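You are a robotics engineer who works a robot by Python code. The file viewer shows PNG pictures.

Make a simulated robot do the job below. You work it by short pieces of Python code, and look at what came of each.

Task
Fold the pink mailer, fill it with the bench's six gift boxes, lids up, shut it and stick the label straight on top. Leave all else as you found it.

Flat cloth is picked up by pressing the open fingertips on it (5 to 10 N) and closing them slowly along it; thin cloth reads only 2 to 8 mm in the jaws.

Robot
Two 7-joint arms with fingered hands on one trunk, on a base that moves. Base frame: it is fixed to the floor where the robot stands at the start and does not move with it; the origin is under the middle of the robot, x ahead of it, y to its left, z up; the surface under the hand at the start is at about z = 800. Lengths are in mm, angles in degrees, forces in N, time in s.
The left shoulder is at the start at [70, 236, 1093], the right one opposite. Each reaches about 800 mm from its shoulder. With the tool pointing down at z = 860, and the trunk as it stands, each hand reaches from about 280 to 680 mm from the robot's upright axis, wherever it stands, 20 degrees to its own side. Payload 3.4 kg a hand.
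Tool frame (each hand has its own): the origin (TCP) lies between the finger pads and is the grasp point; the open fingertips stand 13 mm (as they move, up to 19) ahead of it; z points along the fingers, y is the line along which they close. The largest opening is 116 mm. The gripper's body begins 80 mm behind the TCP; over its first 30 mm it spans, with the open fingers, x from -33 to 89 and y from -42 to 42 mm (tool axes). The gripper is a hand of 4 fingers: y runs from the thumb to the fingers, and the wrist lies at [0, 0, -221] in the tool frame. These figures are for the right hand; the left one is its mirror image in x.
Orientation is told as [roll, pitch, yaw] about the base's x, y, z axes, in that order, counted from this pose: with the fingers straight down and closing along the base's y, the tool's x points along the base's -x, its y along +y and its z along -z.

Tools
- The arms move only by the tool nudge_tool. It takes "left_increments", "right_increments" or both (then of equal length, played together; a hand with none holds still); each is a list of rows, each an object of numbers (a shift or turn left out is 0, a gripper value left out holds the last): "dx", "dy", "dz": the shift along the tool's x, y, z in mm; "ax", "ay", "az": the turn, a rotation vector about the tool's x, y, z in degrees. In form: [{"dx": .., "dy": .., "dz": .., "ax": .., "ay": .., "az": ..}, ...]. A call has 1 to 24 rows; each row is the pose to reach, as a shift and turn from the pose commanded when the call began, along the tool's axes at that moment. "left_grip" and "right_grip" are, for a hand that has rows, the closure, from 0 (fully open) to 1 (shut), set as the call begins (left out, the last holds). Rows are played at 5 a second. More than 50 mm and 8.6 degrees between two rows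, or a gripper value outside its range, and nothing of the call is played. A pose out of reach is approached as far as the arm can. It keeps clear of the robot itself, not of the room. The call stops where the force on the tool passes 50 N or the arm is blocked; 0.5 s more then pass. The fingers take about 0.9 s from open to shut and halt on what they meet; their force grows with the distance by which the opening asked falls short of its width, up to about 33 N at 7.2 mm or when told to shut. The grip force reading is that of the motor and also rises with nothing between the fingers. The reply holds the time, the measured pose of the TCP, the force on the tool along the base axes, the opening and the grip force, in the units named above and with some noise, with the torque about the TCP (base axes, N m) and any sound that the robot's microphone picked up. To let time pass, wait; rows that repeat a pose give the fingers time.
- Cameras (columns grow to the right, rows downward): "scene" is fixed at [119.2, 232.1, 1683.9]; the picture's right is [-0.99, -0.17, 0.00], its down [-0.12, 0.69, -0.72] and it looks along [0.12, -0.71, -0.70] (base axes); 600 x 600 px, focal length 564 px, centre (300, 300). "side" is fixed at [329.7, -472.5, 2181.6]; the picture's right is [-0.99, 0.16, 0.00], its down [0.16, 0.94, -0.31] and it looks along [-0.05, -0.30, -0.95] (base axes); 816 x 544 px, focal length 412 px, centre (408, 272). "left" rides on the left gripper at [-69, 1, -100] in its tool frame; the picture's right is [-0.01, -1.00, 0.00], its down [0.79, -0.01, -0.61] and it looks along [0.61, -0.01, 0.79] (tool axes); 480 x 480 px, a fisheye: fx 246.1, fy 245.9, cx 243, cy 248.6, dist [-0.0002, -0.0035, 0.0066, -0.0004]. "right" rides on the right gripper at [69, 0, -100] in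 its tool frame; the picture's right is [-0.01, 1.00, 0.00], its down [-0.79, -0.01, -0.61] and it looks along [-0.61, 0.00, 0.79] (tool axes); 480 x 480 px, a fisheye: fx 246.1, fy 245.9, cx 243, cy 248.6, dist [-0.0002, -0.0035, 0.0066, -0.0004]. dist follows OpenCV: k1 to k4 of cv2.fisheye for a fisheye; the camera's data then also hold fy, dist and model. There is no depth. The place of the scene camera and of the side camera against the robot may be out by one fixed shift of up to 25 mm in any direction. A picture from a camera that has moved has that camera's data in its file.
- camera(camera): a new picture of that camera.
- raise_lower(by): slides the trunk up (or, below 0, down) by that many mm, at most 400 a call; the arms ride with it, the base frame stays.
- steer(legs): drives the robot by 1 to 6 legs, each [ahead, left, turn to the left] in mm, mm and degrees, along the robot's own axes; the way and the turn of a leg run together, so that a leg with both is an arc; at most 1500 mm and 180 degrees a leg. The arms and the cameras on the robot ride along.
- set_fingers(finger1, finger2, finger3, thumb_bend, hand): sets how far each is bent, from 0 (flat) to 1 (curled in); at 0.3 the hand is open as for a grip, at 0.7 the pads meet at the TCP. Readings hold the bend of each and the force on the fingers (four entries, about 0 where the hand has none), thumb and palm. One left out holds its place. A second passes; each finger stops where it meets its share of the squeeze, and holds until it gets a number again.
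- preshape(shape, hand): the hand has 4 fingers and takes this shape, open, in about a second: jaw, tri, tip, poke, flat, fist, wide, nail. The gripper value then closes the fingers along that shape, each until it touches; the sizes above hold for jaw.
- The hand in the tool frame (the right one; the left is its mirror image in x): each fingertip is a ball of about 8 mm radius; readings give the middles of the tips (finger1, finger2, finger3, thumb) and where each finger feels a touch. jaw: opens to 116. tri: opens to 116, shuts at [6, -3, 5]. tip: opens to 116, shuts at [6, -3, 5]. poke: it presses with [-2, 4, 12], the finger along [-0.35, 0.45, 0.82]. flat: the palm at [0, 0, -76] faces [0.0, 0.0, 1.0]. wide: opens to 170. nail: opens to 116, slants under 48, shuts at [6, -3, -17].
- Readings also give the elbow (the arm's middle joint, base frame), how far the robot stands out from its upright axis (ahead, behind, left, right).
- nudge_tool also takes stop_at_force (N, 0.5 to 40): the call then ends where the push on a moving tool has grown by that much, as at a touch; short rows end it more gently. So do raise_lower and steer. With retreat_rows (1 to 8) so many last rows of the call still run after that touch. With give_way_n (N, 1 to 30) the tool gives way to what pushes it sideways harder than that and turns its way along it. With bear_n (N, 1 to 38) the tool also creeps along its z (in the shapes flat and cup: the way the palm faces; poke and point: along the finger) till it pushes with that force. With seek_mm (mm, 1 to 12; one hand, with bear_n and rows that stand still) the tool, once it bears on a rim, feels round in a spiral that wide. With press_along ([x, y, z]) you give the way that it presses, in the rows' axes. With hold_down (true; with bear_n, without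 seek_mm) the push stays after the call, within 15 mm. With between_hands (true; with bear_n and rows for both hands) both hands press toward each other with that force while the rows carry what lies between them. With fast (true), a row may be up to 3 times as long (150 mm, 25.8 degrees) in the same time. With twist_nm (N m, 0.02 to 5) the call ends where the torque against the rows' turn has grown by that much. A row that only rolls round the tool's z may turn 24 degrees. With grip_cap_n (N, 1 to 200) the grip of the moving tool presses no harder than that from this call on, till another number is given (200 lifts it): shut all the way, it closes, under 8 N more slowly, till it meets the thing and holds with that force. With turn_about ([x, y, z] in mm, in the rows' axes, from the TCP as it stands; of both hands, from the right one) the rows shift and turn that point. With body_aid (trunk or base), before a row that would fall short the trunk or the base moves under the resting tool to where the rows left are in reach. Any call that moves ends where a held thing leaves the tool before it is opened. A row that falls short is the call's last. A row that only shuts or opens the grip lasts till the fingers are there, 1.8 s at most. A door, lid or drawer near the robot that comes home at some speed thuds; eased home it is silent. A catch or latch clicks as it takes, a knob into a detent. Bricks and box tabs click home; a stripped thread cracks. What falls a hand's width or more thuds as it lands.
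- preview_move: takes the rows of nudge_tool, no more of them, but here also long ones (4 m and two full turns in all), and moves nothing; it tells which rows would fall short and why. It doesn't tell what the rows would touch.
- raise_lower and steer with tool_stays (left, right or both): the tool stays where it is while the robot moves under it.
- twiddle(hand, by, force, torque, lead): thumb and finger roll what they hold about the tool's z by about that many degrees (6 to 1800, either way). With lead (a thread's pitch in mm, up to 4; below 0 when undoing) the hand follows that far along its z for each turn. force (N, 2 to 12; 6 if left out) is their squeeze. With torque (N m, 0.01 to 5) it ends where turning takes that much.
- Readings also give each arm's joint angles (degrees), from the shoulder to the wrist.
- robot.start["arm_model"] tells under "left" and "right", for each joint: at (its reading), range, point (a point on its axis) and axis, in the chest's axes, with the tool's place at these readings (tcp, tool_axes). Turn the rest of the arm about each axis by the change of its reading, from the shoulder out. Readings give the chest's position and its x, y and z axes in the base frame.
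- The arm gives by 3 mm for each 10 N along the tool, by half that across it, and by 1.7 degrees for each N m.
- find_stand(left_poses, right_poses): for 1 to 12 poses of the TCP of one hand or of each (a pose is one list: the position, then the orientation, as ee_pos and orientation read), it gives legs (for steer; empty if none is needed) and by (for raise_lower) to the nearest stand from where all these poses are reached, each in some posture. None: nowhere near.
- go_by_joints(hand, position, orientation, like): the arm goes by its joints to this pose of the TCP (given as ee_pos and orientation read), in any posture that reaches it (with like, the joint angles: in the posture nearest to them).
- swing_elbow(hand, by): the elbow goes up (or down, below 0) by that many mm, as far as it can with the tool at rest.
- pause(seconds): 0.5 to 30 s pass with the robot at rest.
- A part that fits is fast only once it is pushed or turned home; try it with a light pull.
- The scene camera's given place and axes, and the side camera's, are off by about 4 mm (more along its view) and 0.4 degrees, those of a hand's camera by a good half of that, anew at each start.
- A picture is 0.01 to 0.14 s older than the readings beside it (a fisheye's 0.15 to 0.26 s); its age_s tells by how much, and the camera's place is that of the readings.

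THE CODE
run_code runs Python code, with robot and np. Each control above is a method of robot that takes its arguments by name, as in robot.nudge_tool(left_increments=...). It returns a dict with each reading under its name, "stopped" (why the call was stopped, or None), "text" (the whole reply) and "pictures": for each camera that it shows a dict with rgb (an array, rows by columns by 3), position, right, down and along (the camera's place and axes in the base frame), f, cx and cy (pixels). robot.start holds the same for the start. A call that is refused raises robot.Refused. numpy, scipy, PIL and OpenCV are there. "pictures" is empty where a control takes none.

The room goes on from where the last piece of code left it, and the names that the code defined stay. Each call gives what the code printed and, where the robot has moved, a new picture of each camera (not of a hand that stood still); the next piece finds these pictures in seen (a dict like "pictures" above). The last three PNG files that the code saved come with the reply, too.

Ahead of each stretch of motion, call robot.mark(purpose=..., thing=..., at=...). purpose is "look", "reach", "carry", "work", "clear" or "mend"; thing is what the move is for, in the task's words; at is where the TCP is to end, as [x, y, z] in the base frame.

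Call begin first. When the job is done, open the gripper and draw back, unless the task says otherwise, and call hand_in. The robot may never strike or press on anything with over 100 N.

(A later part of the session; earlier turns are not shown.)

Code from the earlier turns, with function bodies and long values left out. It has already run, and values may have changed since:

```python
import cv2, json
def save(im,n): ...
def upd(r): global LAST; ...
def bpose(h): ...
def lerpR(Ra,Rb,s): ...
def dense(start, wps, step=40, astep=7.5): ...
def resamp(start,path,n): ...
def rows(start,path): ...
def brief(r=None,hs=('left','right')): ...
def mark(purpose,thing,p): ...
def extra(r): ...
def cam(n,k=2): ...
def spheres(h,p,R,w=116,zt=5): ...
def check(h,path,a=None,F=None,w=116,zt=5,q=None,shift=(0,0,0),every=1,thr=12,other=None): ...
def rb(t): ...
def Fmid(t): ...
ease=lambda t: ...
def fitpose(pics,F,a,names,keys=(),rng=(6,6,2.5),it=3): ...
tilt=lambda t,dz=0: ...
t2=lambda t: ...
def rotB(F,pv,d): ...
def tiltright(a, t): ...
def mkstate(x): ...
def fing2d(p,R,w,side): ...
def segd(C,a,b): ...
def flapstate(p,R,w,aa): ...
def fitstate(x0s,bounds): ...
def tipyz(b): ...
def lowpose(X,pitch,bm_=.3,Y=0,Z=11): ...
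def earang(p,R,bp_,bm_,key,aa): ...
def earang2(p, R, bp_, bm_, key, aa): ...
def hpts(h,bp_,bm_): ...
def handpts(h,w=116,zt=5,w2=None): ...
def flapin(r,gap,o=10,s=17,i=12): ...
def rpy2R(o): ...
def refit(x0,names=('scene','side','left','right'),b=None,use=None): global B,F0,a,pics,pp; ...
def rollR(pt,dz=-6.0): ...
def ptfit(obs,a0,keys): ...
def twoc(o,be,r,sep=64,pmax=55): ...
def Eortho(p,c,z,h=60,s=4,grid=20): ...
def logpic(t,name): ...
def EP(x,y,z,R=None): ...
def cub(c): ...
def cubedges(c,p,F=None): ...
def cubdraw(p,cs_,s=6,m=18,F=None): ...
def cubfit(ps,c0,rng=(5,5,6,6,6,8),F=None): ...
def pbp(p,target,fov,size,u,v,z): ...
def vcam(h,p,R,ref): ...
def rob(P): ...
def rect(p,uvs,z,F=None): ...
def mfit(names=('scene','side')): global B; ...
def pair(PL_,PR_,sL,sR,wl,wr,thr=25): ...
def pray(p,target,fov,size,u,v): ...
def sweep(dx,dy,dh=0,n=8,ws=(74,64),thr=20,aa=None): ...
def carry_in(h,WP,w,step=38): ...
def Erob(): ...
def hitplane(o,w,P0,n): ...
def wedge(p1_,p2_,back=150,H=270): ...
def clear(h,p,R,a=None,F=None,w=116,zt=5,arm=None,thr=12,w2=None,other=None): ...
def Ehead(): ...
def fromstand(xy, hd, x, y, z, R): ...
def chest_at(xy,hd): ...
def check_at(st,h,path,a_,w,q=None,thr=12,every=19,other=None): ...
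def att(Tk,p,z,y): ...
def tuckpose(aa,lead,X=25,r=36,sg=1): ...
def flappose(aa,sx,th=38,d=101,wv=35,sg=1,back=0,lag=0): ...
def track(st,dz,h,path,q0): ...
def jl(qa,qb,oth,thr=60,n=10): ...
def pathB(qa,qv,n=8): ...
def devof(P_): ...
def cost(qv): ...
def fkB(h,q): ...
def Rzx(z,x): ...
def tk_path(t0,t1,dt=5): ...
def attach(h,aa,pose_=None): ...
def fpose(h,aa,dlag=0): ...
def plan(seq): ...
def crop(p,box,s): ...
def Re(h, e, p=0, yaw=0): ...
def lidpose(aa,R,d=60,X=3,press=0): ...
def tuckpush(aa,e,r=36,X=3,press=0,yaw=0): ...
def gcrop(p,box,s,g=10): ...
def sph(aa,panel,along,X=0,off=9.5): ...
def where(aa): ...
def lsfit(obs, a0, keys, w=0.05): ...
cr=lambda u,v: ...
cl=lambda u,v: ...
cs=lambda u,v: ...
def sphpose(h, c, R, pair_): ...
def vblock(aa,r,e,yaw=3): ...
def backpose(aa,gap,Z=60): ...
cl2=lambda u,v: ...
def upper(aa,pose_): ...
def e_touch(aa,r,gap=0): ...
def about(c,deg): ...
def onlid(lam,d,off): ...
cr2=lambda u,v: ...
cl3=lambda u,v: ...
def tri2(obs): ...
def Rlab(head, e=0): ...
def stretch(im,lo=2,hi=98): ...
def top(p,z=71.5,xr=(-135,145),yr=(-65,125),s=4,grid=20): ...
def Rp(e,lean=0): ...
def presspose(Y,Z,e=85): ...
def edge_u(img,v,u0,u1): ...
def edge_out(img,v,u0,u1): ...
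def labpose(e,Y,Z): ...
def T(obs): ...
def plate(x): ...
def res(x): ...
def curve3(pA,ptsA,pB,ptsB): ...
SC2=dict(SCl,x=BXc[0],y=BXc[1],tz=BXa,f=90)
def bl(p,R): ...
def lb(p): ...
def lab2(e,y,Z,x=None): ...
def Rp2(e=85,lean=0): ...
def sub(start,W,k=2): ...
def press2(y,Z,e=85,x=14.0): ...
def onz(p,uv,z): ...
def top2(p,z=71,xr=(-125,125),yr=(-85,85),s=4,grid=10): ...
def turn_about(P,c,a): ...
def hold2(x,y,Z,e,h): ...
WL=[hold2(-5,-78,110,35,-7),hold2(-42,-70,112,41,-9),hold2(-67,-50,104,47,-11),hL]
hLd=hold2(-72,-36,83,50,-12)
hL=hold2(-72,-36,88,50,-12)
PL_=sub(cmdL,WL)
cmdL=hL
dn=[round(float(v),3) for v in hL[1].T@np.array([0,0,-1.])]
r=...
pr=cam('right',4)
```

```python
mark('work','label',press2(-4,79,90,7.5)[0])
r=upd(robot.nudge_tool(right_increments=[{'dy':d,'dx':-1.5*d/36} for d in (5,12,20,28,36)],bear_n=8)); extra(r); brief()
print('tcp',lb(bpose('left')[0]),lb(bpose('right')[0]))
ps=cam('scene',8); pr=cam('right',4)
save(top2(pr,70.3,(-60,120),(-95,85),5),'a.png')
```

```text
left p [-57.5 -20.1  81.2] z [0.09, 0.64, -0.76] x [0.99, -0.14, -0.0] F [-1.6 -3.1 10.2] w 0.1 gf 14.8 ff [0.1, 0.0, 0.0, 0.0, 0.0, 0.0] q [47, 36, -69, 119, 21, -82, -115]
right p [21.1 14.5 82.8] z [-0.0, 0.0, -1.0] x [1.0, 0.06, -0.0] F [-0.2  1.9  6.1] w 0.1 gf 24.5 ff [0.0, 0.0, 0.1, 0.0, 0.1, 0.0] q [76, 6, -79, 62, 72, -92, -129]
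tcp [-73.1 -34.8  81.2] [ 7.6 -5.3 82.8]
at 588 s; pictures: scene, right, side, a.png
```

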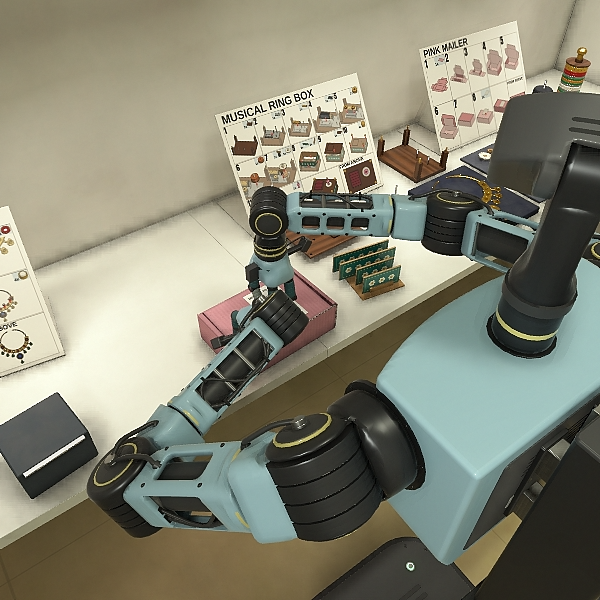

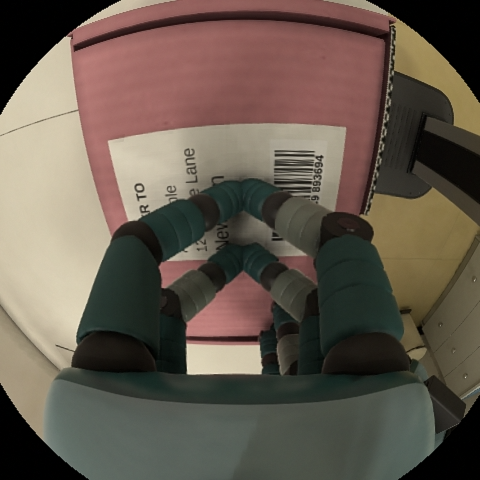

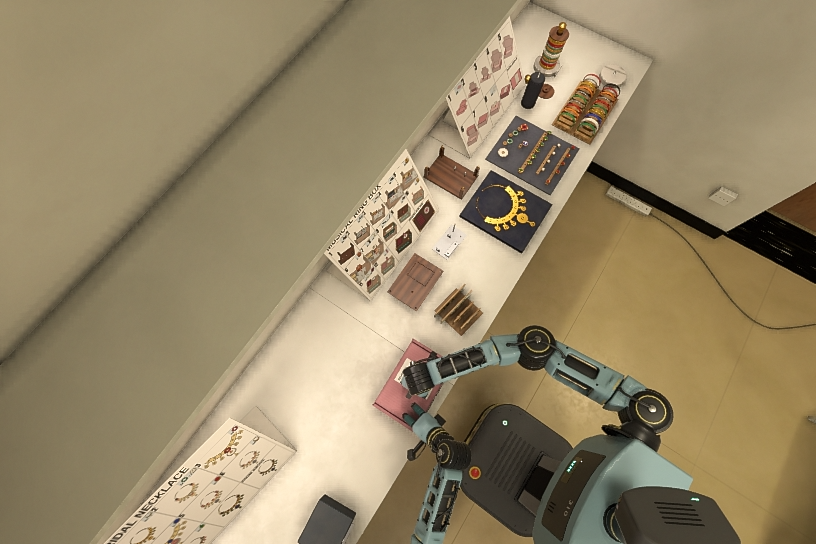

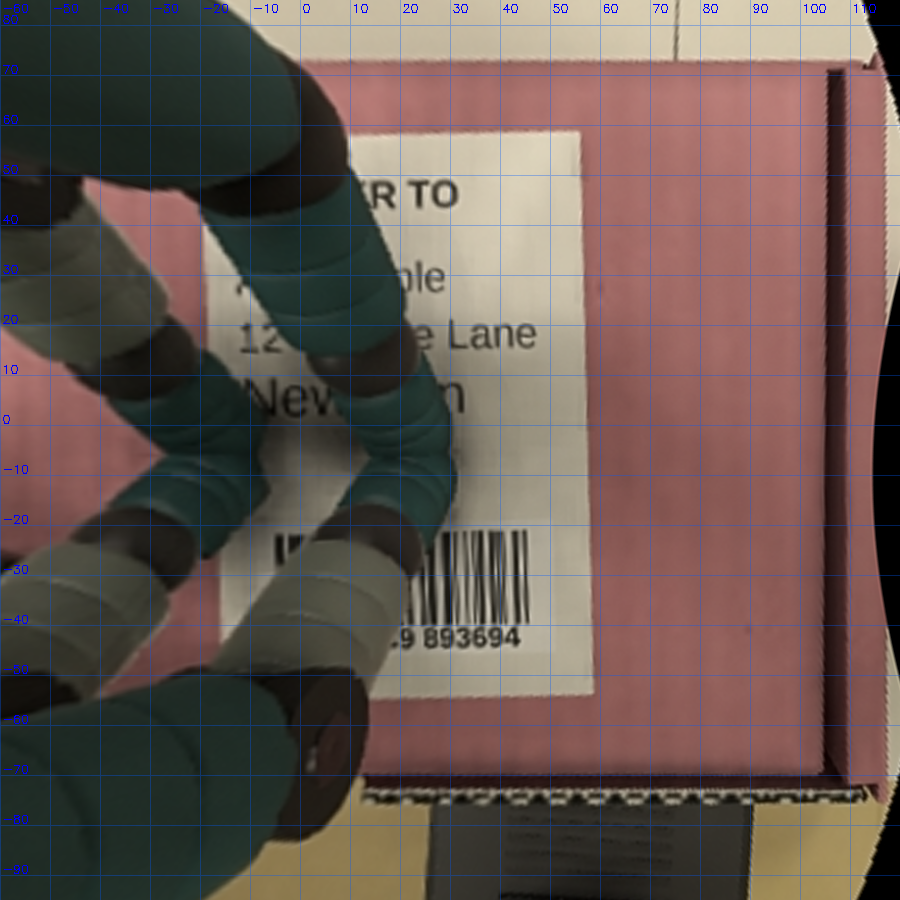

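```python
pts=np.array([(7.5,-4.7),(8.6,-41),(10.5,-46),(15,-47.3),(24,-47.3),(28.7,-46),(30.5,-41),(28.5,51)])
s_=np.r_[0,np.cumsum(np.linalg.norm(np.diff(pts,axis=0),axis=1))]; ss=np.linspace(0,s_[-1],24)[1:]
Q=np.c_[np.interp(ss,s_,pts[:,0]),np.interp(ss,s_,pts[:,1])]
rw=[{'dx':round(float(x-7.5),2),'dy':round(float(-4.7-y),2)} for x,y in Q]; rw.append(rw[-1])
mark('work','label',press2(51,80,90,28.5)[0])
r=upd(robot.nudge_tool(right_increments=rw,bear_n=10)); extra(r); brief()
print('tcp',lb(bpose('left')[0]),lb(bpose('right')[0]))
ps=cam('scene',8); pr=cam('right',4); pl=cam('left',4)
save(top2(pr,70.3,(-60,120),(-95,85),5),'a.png')
save(crop(pl,(180,220,340,380),6),'b.png')
```

```text
left p [-57.4 -19.9  81.2] z [0.09, 0.64, -0.76] x [0.99, -0.14, -0.0] F [-1.1  0.  10.1] w 0.1 gf 15.2 ff [0.0, 0.0, 0.0, 0.0, 0.0, 0.0] q [48, 36, -69, 119, 21, -82, -115]
right p [36.5 68.5 84.4] z [0.0, -0.01, -1.0] x [1.0, 0.06, 0.0] F [-0.2 -3.8 11.5] w 0.1 gf 24.8 ff [0.1, 0.1, 0.0, 0.1, 0.0, 0.0] q [79, -5, -76, 34, 72, -89, -146]
tcp [-73.  -34.6  81.2] [26.4 47.6 84.4]
at 593 s; pictures: scene, right, side, a.png, b.png
```

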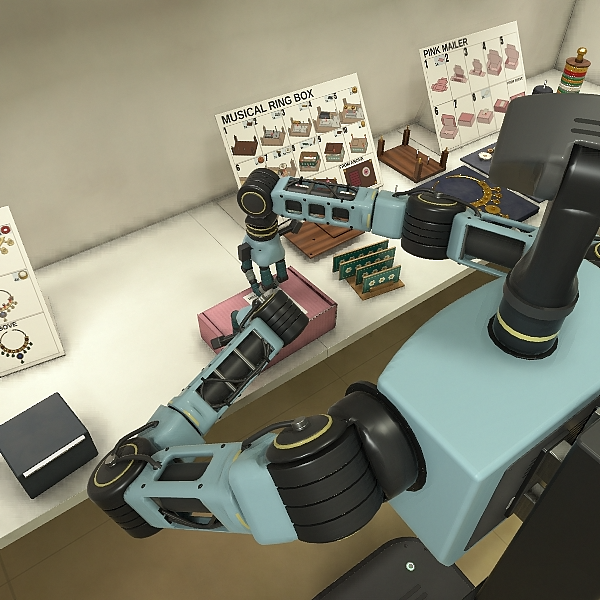

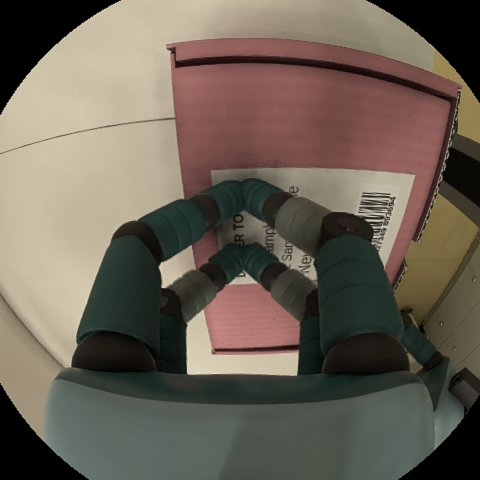

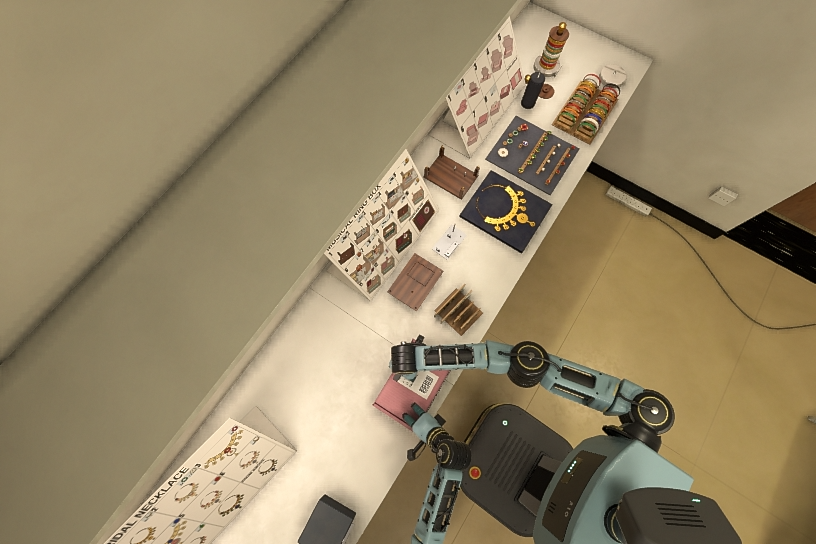

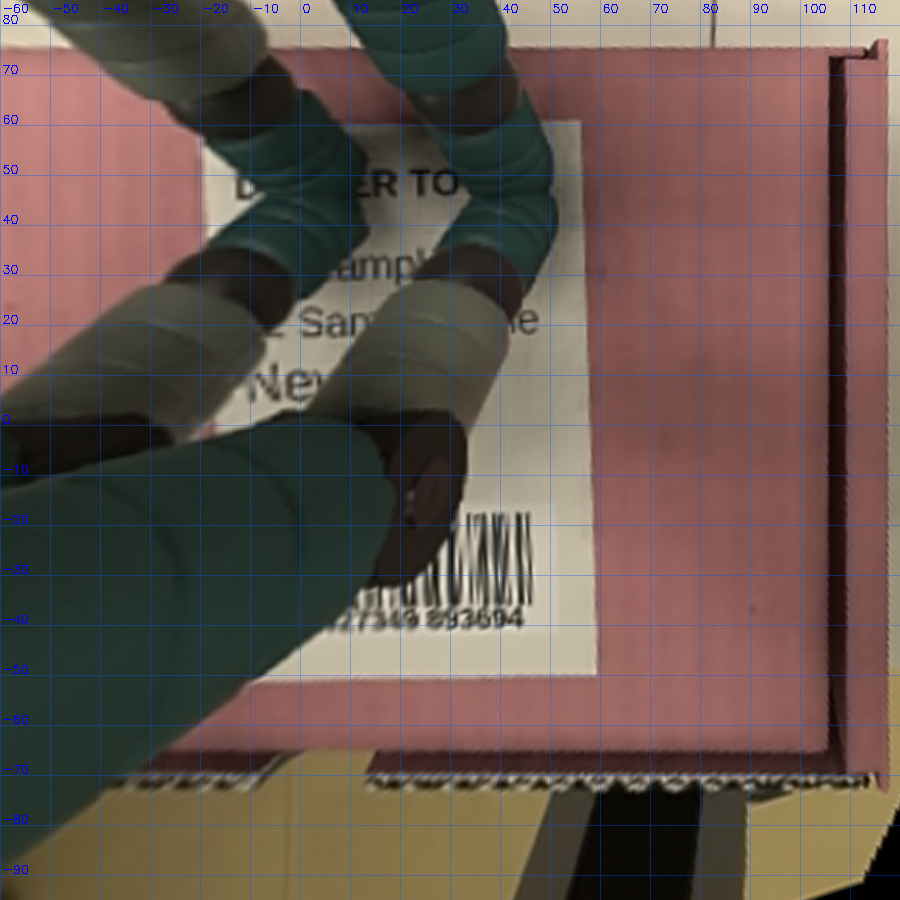

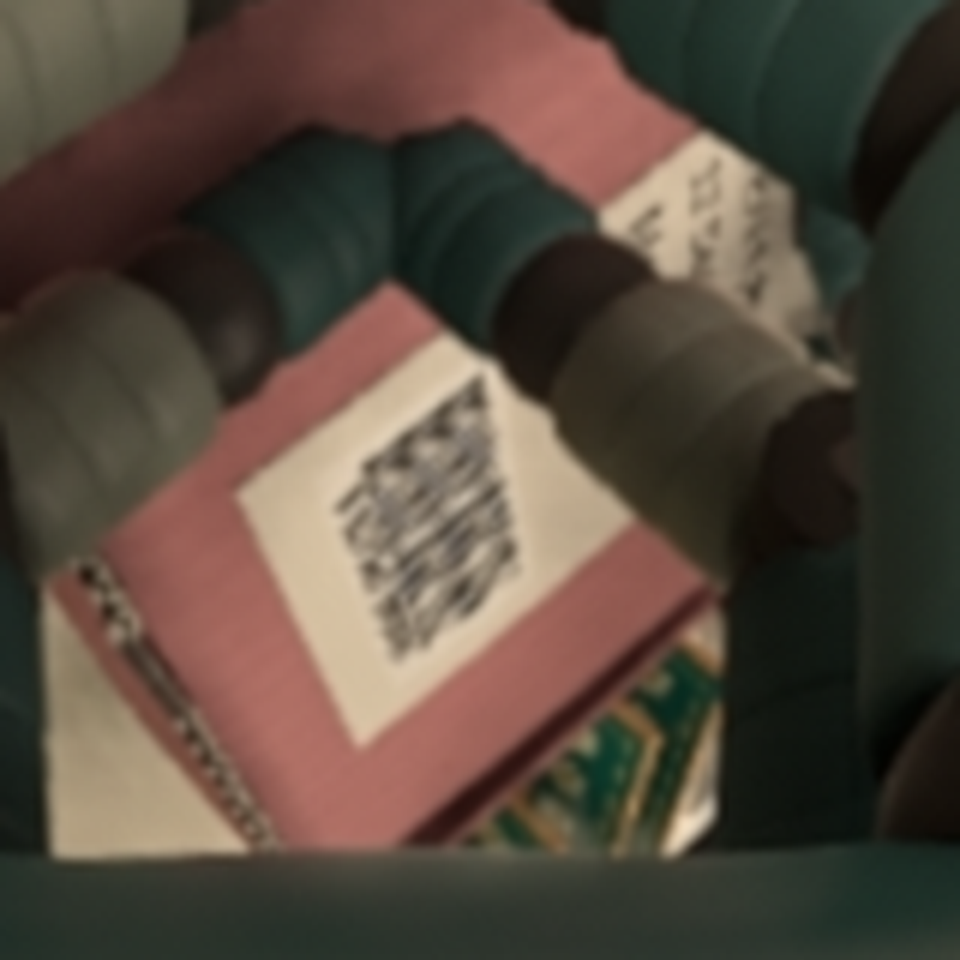

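```python
sL=bpose('left'); sR=bpose('right')
PL_=[(sL[0]+np.array(d),sL[1]) for d in ((0,0,7),(0,-1,17),(-2,-5,30),(-6,-13,44))]
PR_=[(sR[0]+np.array(d),sR[1]) for d in ((0,0,8),(0,-2,20),(2,-9,36),(5,-22,54))]
check('left',PL_,SC2,w=0,thr=4,every=3); check('right',PR_,SC2,w=0,thr=4,every=3); pair(PL_,PR_,sL,sR,0,0,25)
mark('clear','pink mailer',PR_[-1][0])
r=upd(robot.nudge_tool(left_increments=rows(sL,PL_),right_increments=rows(sR,PR_))); extra(r); brief()
ps=cam('scene',8); pr=cam('right',4); pl=cam('left',4); pd=cam('side',8)
save(top2(pr,70.0,(-125,125),(-95,90),4),'a.png')
save(crop(pl,(40,40,440,440),2.5),'b.png')
```

```text
0 [-57. -20.  88.] [48, 36, -69, 119, 22, -83, -116]  {'tip-lid': 3}
3 [-63. -33. 125.] [50, 37, -66, 125, 26, -89, -116]  {}
0 [37. 69. 92.] [79, -5, -76, 34, 72, -90, -146]  {}
3 [ 42.  47. 138.] [81, 4, -74, 52, 74, -96, -137]  {}
hand-hand {}
left p [-63.7 -32.  121.7] z [0.09, 0.64, -0.76] x [0.99, -0.14, -0.01] F [-0.1 -0.7  0. ] w 0.1 gf 15.0 ff [0.0, 0.0, 0.0, 0.0, 0.0, 0.1] q [50, 38, -66, 126, 26, -89, -115]
right p [ 44.   50.1 133.5] z [-0.0, 0.0, -1.0] x [1.0, 0.06, -0.0] F [-0.1 -0.3  0.3] w 0.1 gf 25.0 ff [0.0, 0.0, 0.1, 0.0, 0.1, 0.1] q [80, 4, -74, 54, 73, -96, -137]
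at 595 s; pictures: scene, right, left, side, a.png, b.png
```

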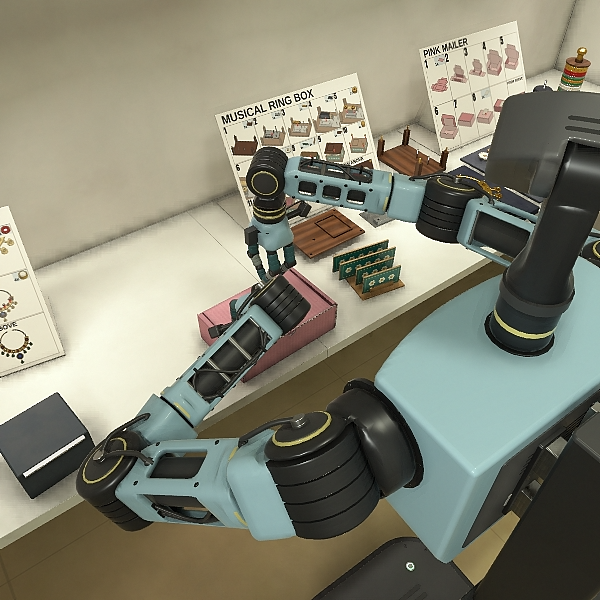

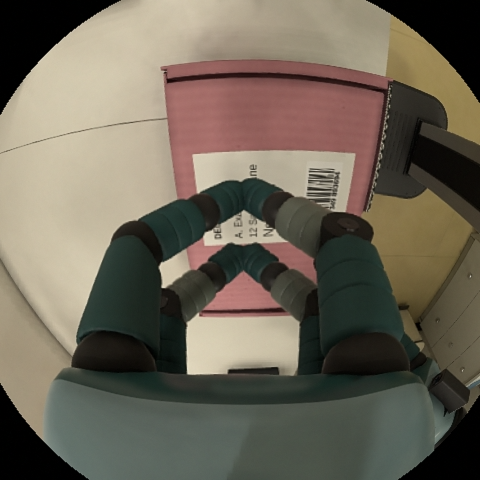

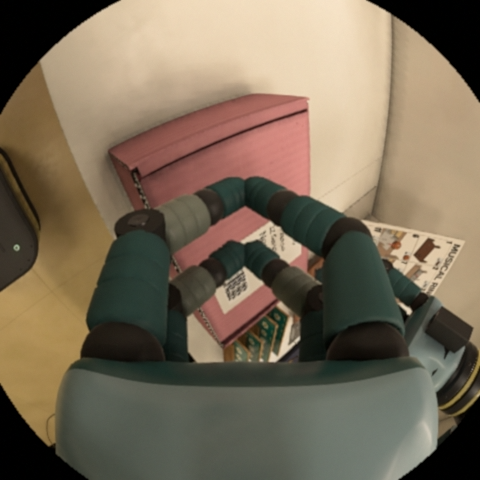

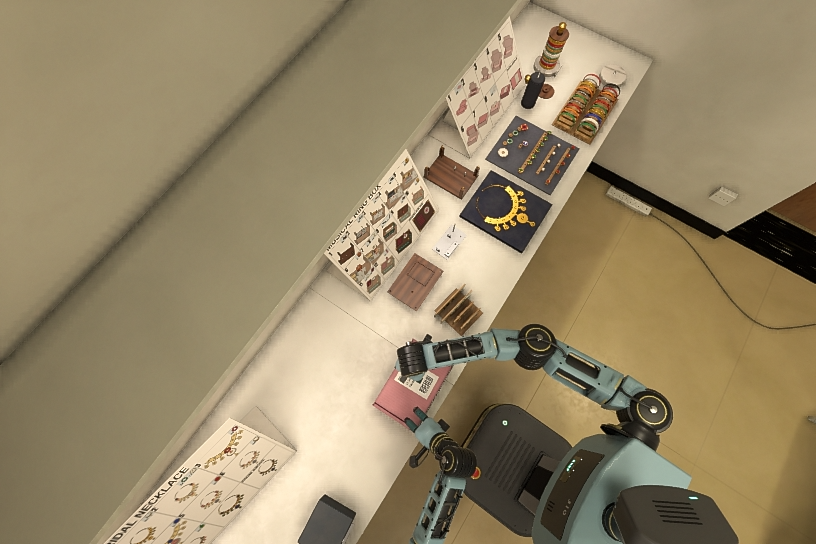

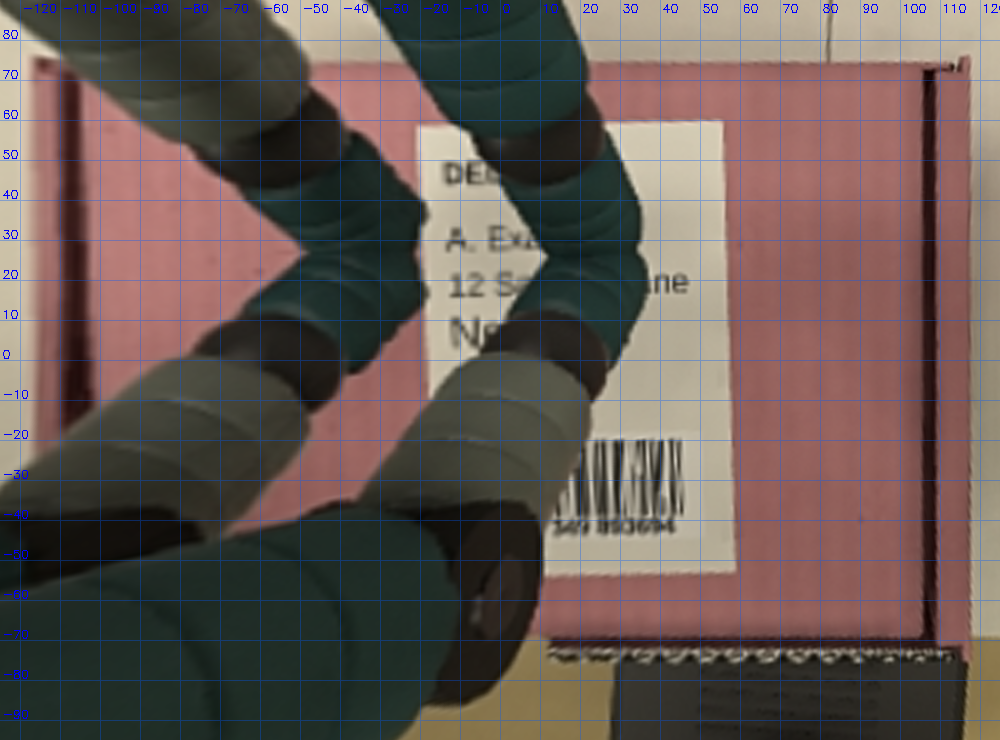

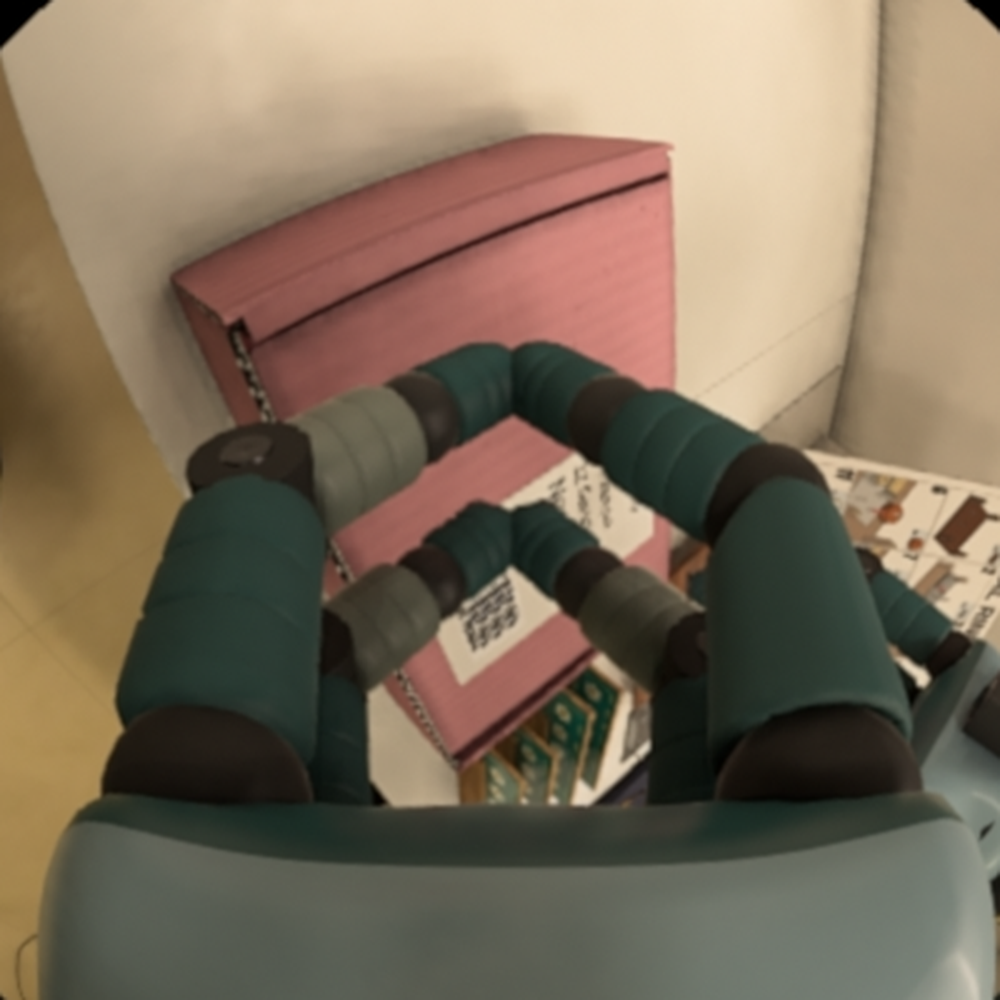

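```python
sL=bpose('left'); sR=bpose('right')
eL=(np.array([-190.,-135,200]),Rlab(-5,52)); eR=(np.array([150.,-90,240]),sR[1])
PL_=dense(sL,[((-75,-50,150),lerpR(sL[1],eL[1],0.2),20),((-125,-92,185),lerpR(sL[1],eL[1],0.6),30),(eL[0],eL[1],30)])
PR_=dense(sR,[((54,32,168),sR[1],22),((95,-22,215),sR[1],32),(eR[0],eR[1],32)])
n=max(len(PL_),len(PR_)); PL_=resamp(sL,PL_,n); PR_=resamp(sR,PR_,n)
check('left',PL_,SC2,w=116,thr=25,every=2); check('right',PR_,SC2,w=116,thr=25,every=2); pair(PL_,PR_,sL,sR,116,116,25)
print(robot.preview_move(left_increments=rows(sL,PL_),right_increments=rows(sR,PR_))['text'])
```

```text
0 [-69. -41. 136.] [51, 39, -65, 128, 28, -91, -115]  {'tip-f': 22, 'tip-fl': 24, 'tip-ol': 22, 'tip-sl': 24, 'tip-il': 24}
2 [-92. -64. 162.] [51, 44, -61, 136, 33, -96, -114]  {}
4 [-125.  -92.  185.] [47, 48, -50, 142, 39, -101, -116] ERR 6.5 {}
5 [-147. -106.  190.] [38, 43, -38, 142, 40, -109, -124] ERR 19.8 {}
6 [-168. -121.  195.] [35, 43, -30, 142, 45, -113, -127] ERR 31.6 {}
7 [-190. -135.  200.] [34, 48, -24, 142, 53, -113, -128] ERR 41.8 {}
0 [ 49.  41. 151.] [81, 7, -73, 58, 74, -99, -135]  {}
2 [ 68.  14. 184.] [82, 14, -70, 72, 77, -104, -129]  {}
4 [ 95. -22. 215.] [82, 22, -67, 86, 81, -109, -123]  {}
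6 [132. -67. 232.] [81, 33, -63, 101, 86, -112, -118]  {}
7 [150. -90. 240.] [81, 38, -62, 108, 89, -113, -116]  {}
hand-hand {}
left hand would fall short: row 6, 7, 8 (row 6: joint 4 at its end (1 is at the shoulder); short by 26.0 mm and 0.0 degrees; the last pose is in reach with the trunk moved by -150.0 mm; with body_aid the robot looks for a place from which the rows are in reach)
left fingertips at the last pose, as now bent (base frame): [[349.0, -271.0, 994.0], [320.0, -295.0, 994.0], [325.0, -301.0, 1000.0], [354.0, -277.0, 1000.0]]
right fingertips at the last pose, as now bent (base frame): [[112.0, -568.0, 1035.0], [137.0, -538.0, 1036.0], [144.0, -545.0, 1036.0], [120.0, -573.0, 1037.0]]
at 595 s; pictures: scene, side
```

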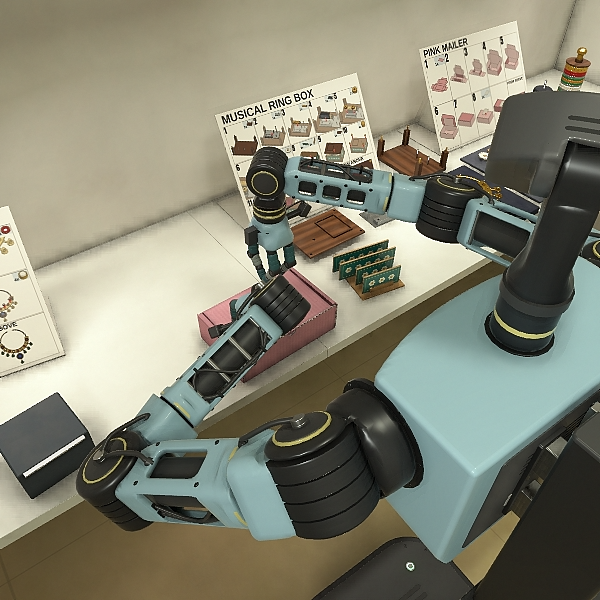

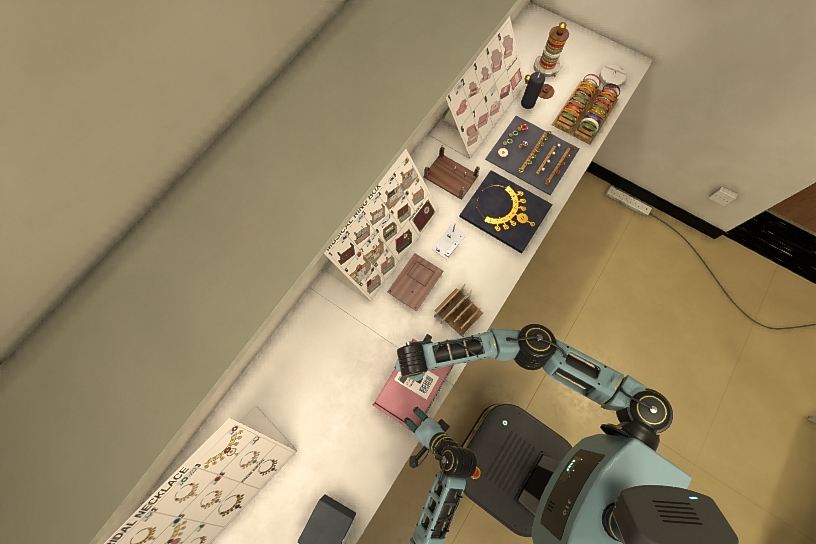

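```python
eL=(np.array([-215.,-50,200]),Rlab(-20,64)); eR=(np.array([145.,-55,225]),sR[1])
PL_=dense(sL,[((-78,-42,152),lerpR(sL[1],eL[1],0.2),20),((-135,-48,186),lerpR(sL[1],eL[1],0.6),30),(eL[0],eL[1],30)])
PR_=dense(sR,[((54,34,166),sR[1],22),((95,-8,205),sR[1],32),(eR[0],eR[1],32)])
n=max(len(PL_),len(PR_)); PL_=resamp(sL,PL_,n); PR_=resamp(sR,PR_,n)
check('left',PL_,SC2,w=116,thr=25,every=2); check('right',PR_,SC2,w=116,thr=25,every=2); pair(PL_,PR_,sL,sR,116,116,25)
pv=robot.preview_move(left_increments=rows(sL,PL_),right_increments=rows(sR,PR_)); print(pv['text'])
if pv['text'].startswith('every row'):
    mark('clear','pink mailer',eR[0])
    r=upd(robot.nudge_tool(left_increments=rows(sL,PL_),right_increments=rows(sR,PR_),left_grip=0.0,right_grip=0.0)); extra(r); brief()
    ps=cam('scene',8); pr=cam('right',4); pl=cam('left',4); pd=cam('side',8)
    save(crop(ps,(180,245,360,400),5.5),'a.png')
    save(top2(pd,70.0,(-135,135),(-95,95),3.5),'b.png')
    save(top2(pr,70.0,(-135,135),(-95,95),3.5),'c.png')
```

```text
0 [-71. -37. 137.] [52, 39, -64, 127, 30, -90, -117]  {'tip-f': 21, 'tip-fl': 23, 'tip-ol': 20, 'tip-sl': 22, 'tip-il': 23}
2 [-97. -44. 163.] [54, 45, -58, 130, 41, -92, -123]  {}
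4 [-135.  -48.  186.] [55, 52, -51, 130, 54, -91, -131]  {}
6 [-188.  -49.  195.] [54, 62, -45, 129, 66, -88, -142]  {}
7 [-215.  -50.  200.] [53, 67, -43, 127, 72, -86, -148]  {}
0 [ 49.  42. 150.] [81, 7, -73, 58, 74, -99, -135]  {}
2 [ 68.  20. 179.] [82, 13, -71, 70, 76, -103, -130]  {}
4 [ 95.  -8. 205.] [82, 21, -68, 82, 79, -107, -126]  {}
6 [128. -39. 218.] [81, 30, -65, 94, 83, -110, -123]  {}
7 [145. -55. 225.] [80, 34, -64, 99, 85, -111, -121]  {}
hand-hand {}
every row is in reach
left fingertips at the last pose, as now bent (base frame): [[429.0, -316.0, 994.0], [395.0, -332.0, 994.0], [399.0, -340.0, 998.0], [433.0, -324.0, 998.0]]
right fingertips at the last pose, as now bent (base frame): [[141.0, -589.0, 1020.0], [165.0, -559.0, 1021.0], [172.0, -566.0, 1021.0], [148.0, -594.0, 1022.0]]
left p [-213.9  -49.4  200.6] z [0.16, 0.41, -0.9] x [0.94, -0.35, 0.01] F [ 0.6 -0.5 -1. ] w 115.6 gf 0.1 ff [0.0, 0.0, 0.1, 0.1, 0.0, 0.0] q [54, 68, -44, 127, 72, -85, -148]
right p [145.1 -56.7 224.9] z [-0.0, 0.0, -1.0] x [1.0, 0.06, 0.0] F [-0.4  0.7  0. ] w 114.9 gf 0.1 ff [0.1, 0.1, 0.0, 0.0, 0.0, 0.0] q [91, 37, -77, 100, 93, -103, -120]
at 597 s; pictures: scene, right, left, side, a.png, b.png, c.png
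```

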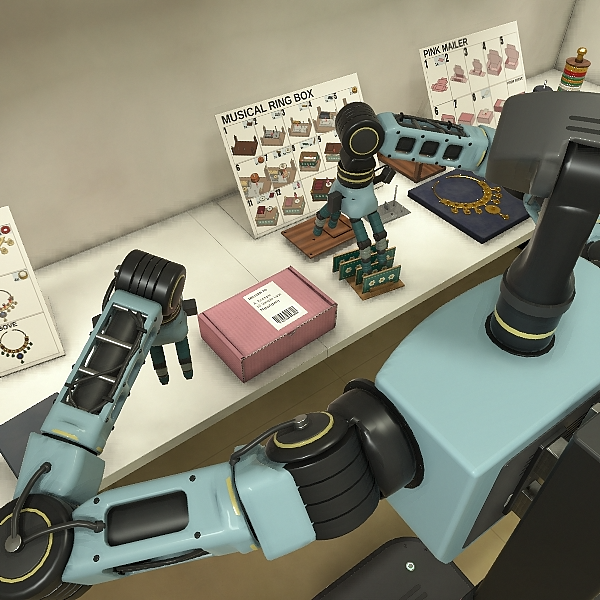

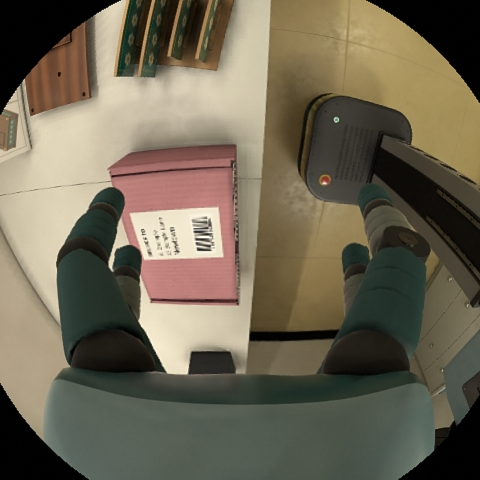

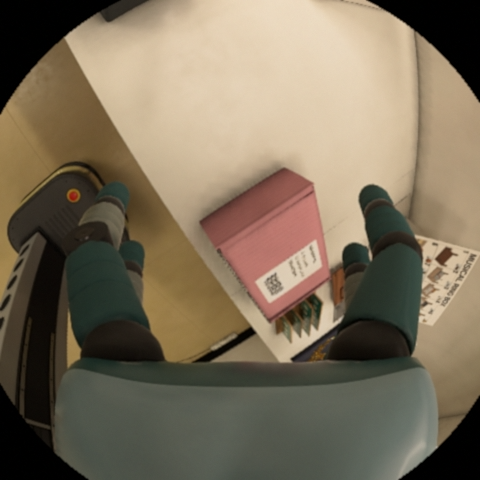

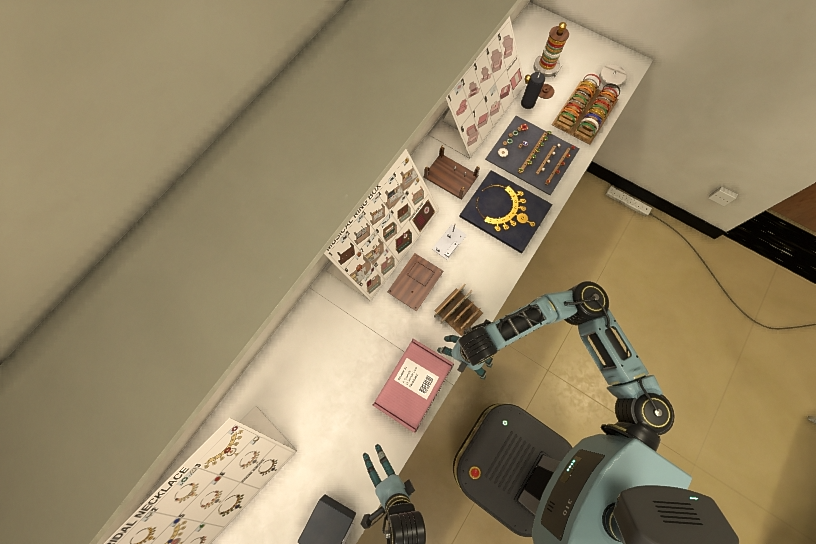

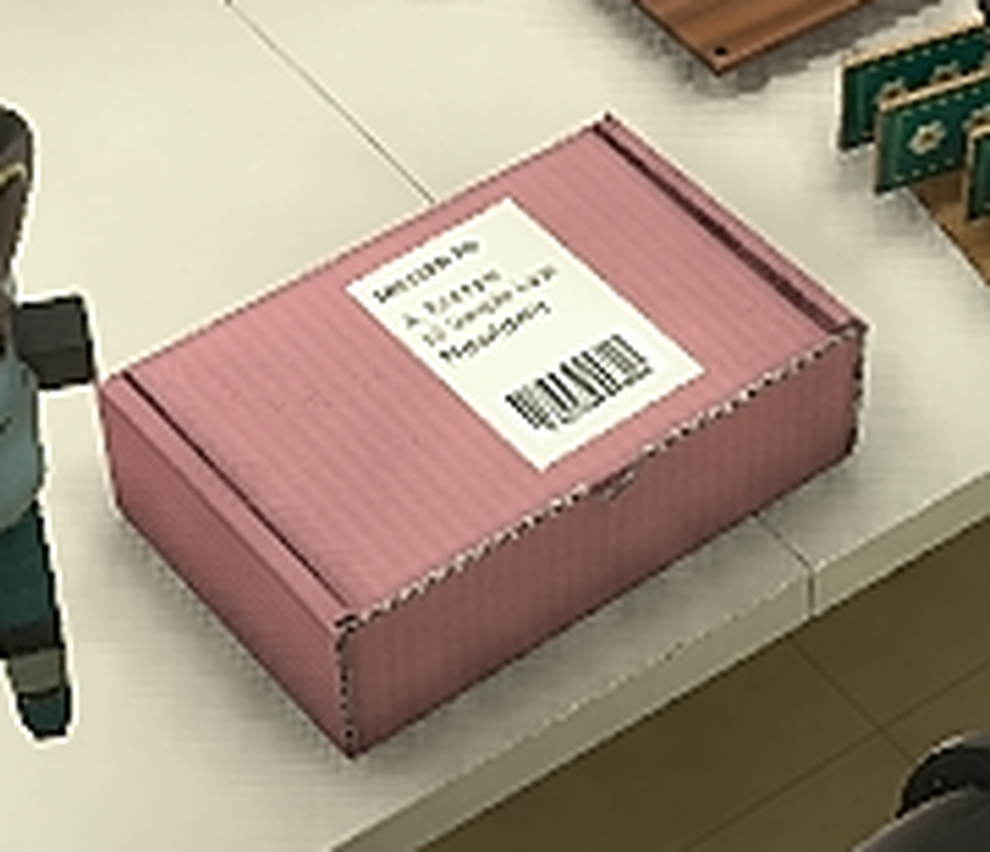

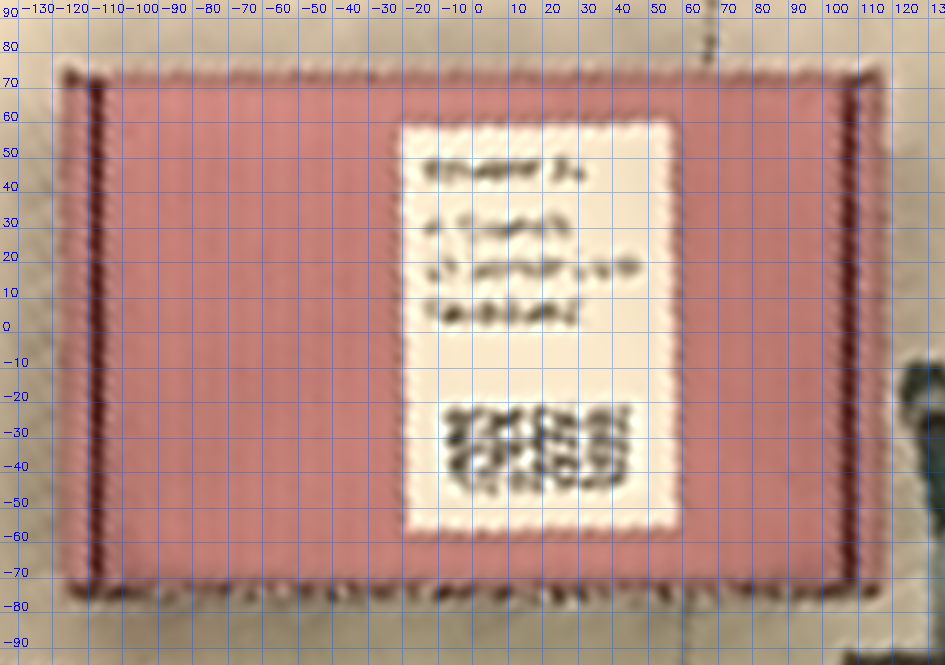

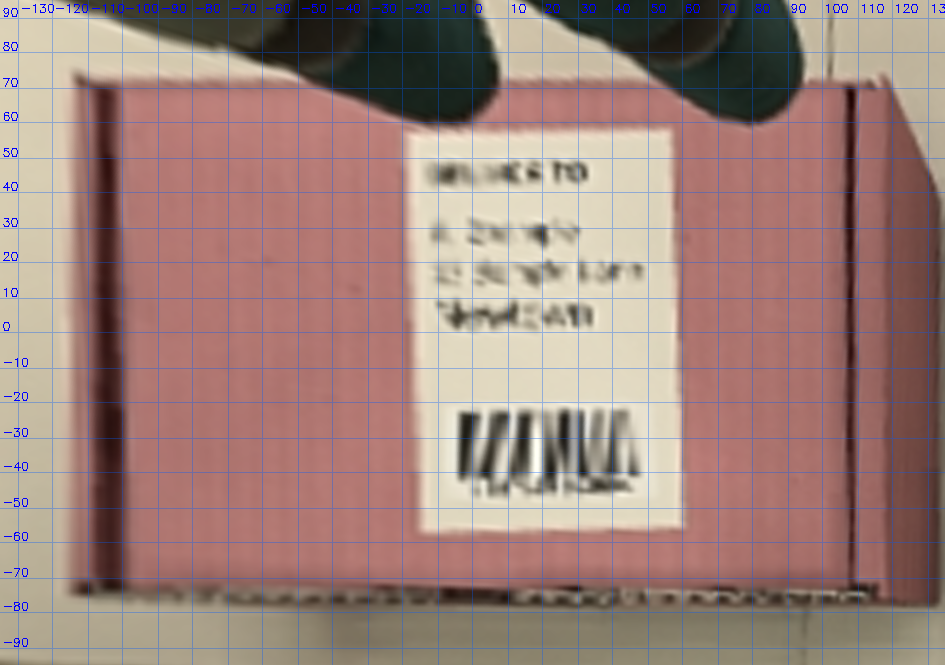

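```python
r=upd(robot.pause(seconds=3)); extra(r)
ps2=cam('scene',6); pd2=cam('side',6)
p0=robot.start['pictures']
print(np.abs(ps2['rgb'][260:390,190:345].astype(float)-ps['rgb'][260:390,190:345]).mean())
a=np.array(p0['side']['rgb']); b=np.array(pd2['rgb']).astype(np.uint8)
save(np.hstack([cv2.resize(x[0:544,100:680],None,fx=1.6,fy=1.6,interpolation=cv2.INTER_CUBIC) for x in (a,b)]),'a.png')
a=np.array(p0['scene']['rgb']); b=np.array(ps2['rgb']).astype(np.uint8)
save(np.hstack([cv2.resize(x,None,fx=1.5,fy=1.5,interpolation=cv2.INTER_CUBIC) for x in (a,b)]),'b.png')
```

```text
0.6578329197684036
at 600 s; pictures: scene, side, a.png, b.png
```

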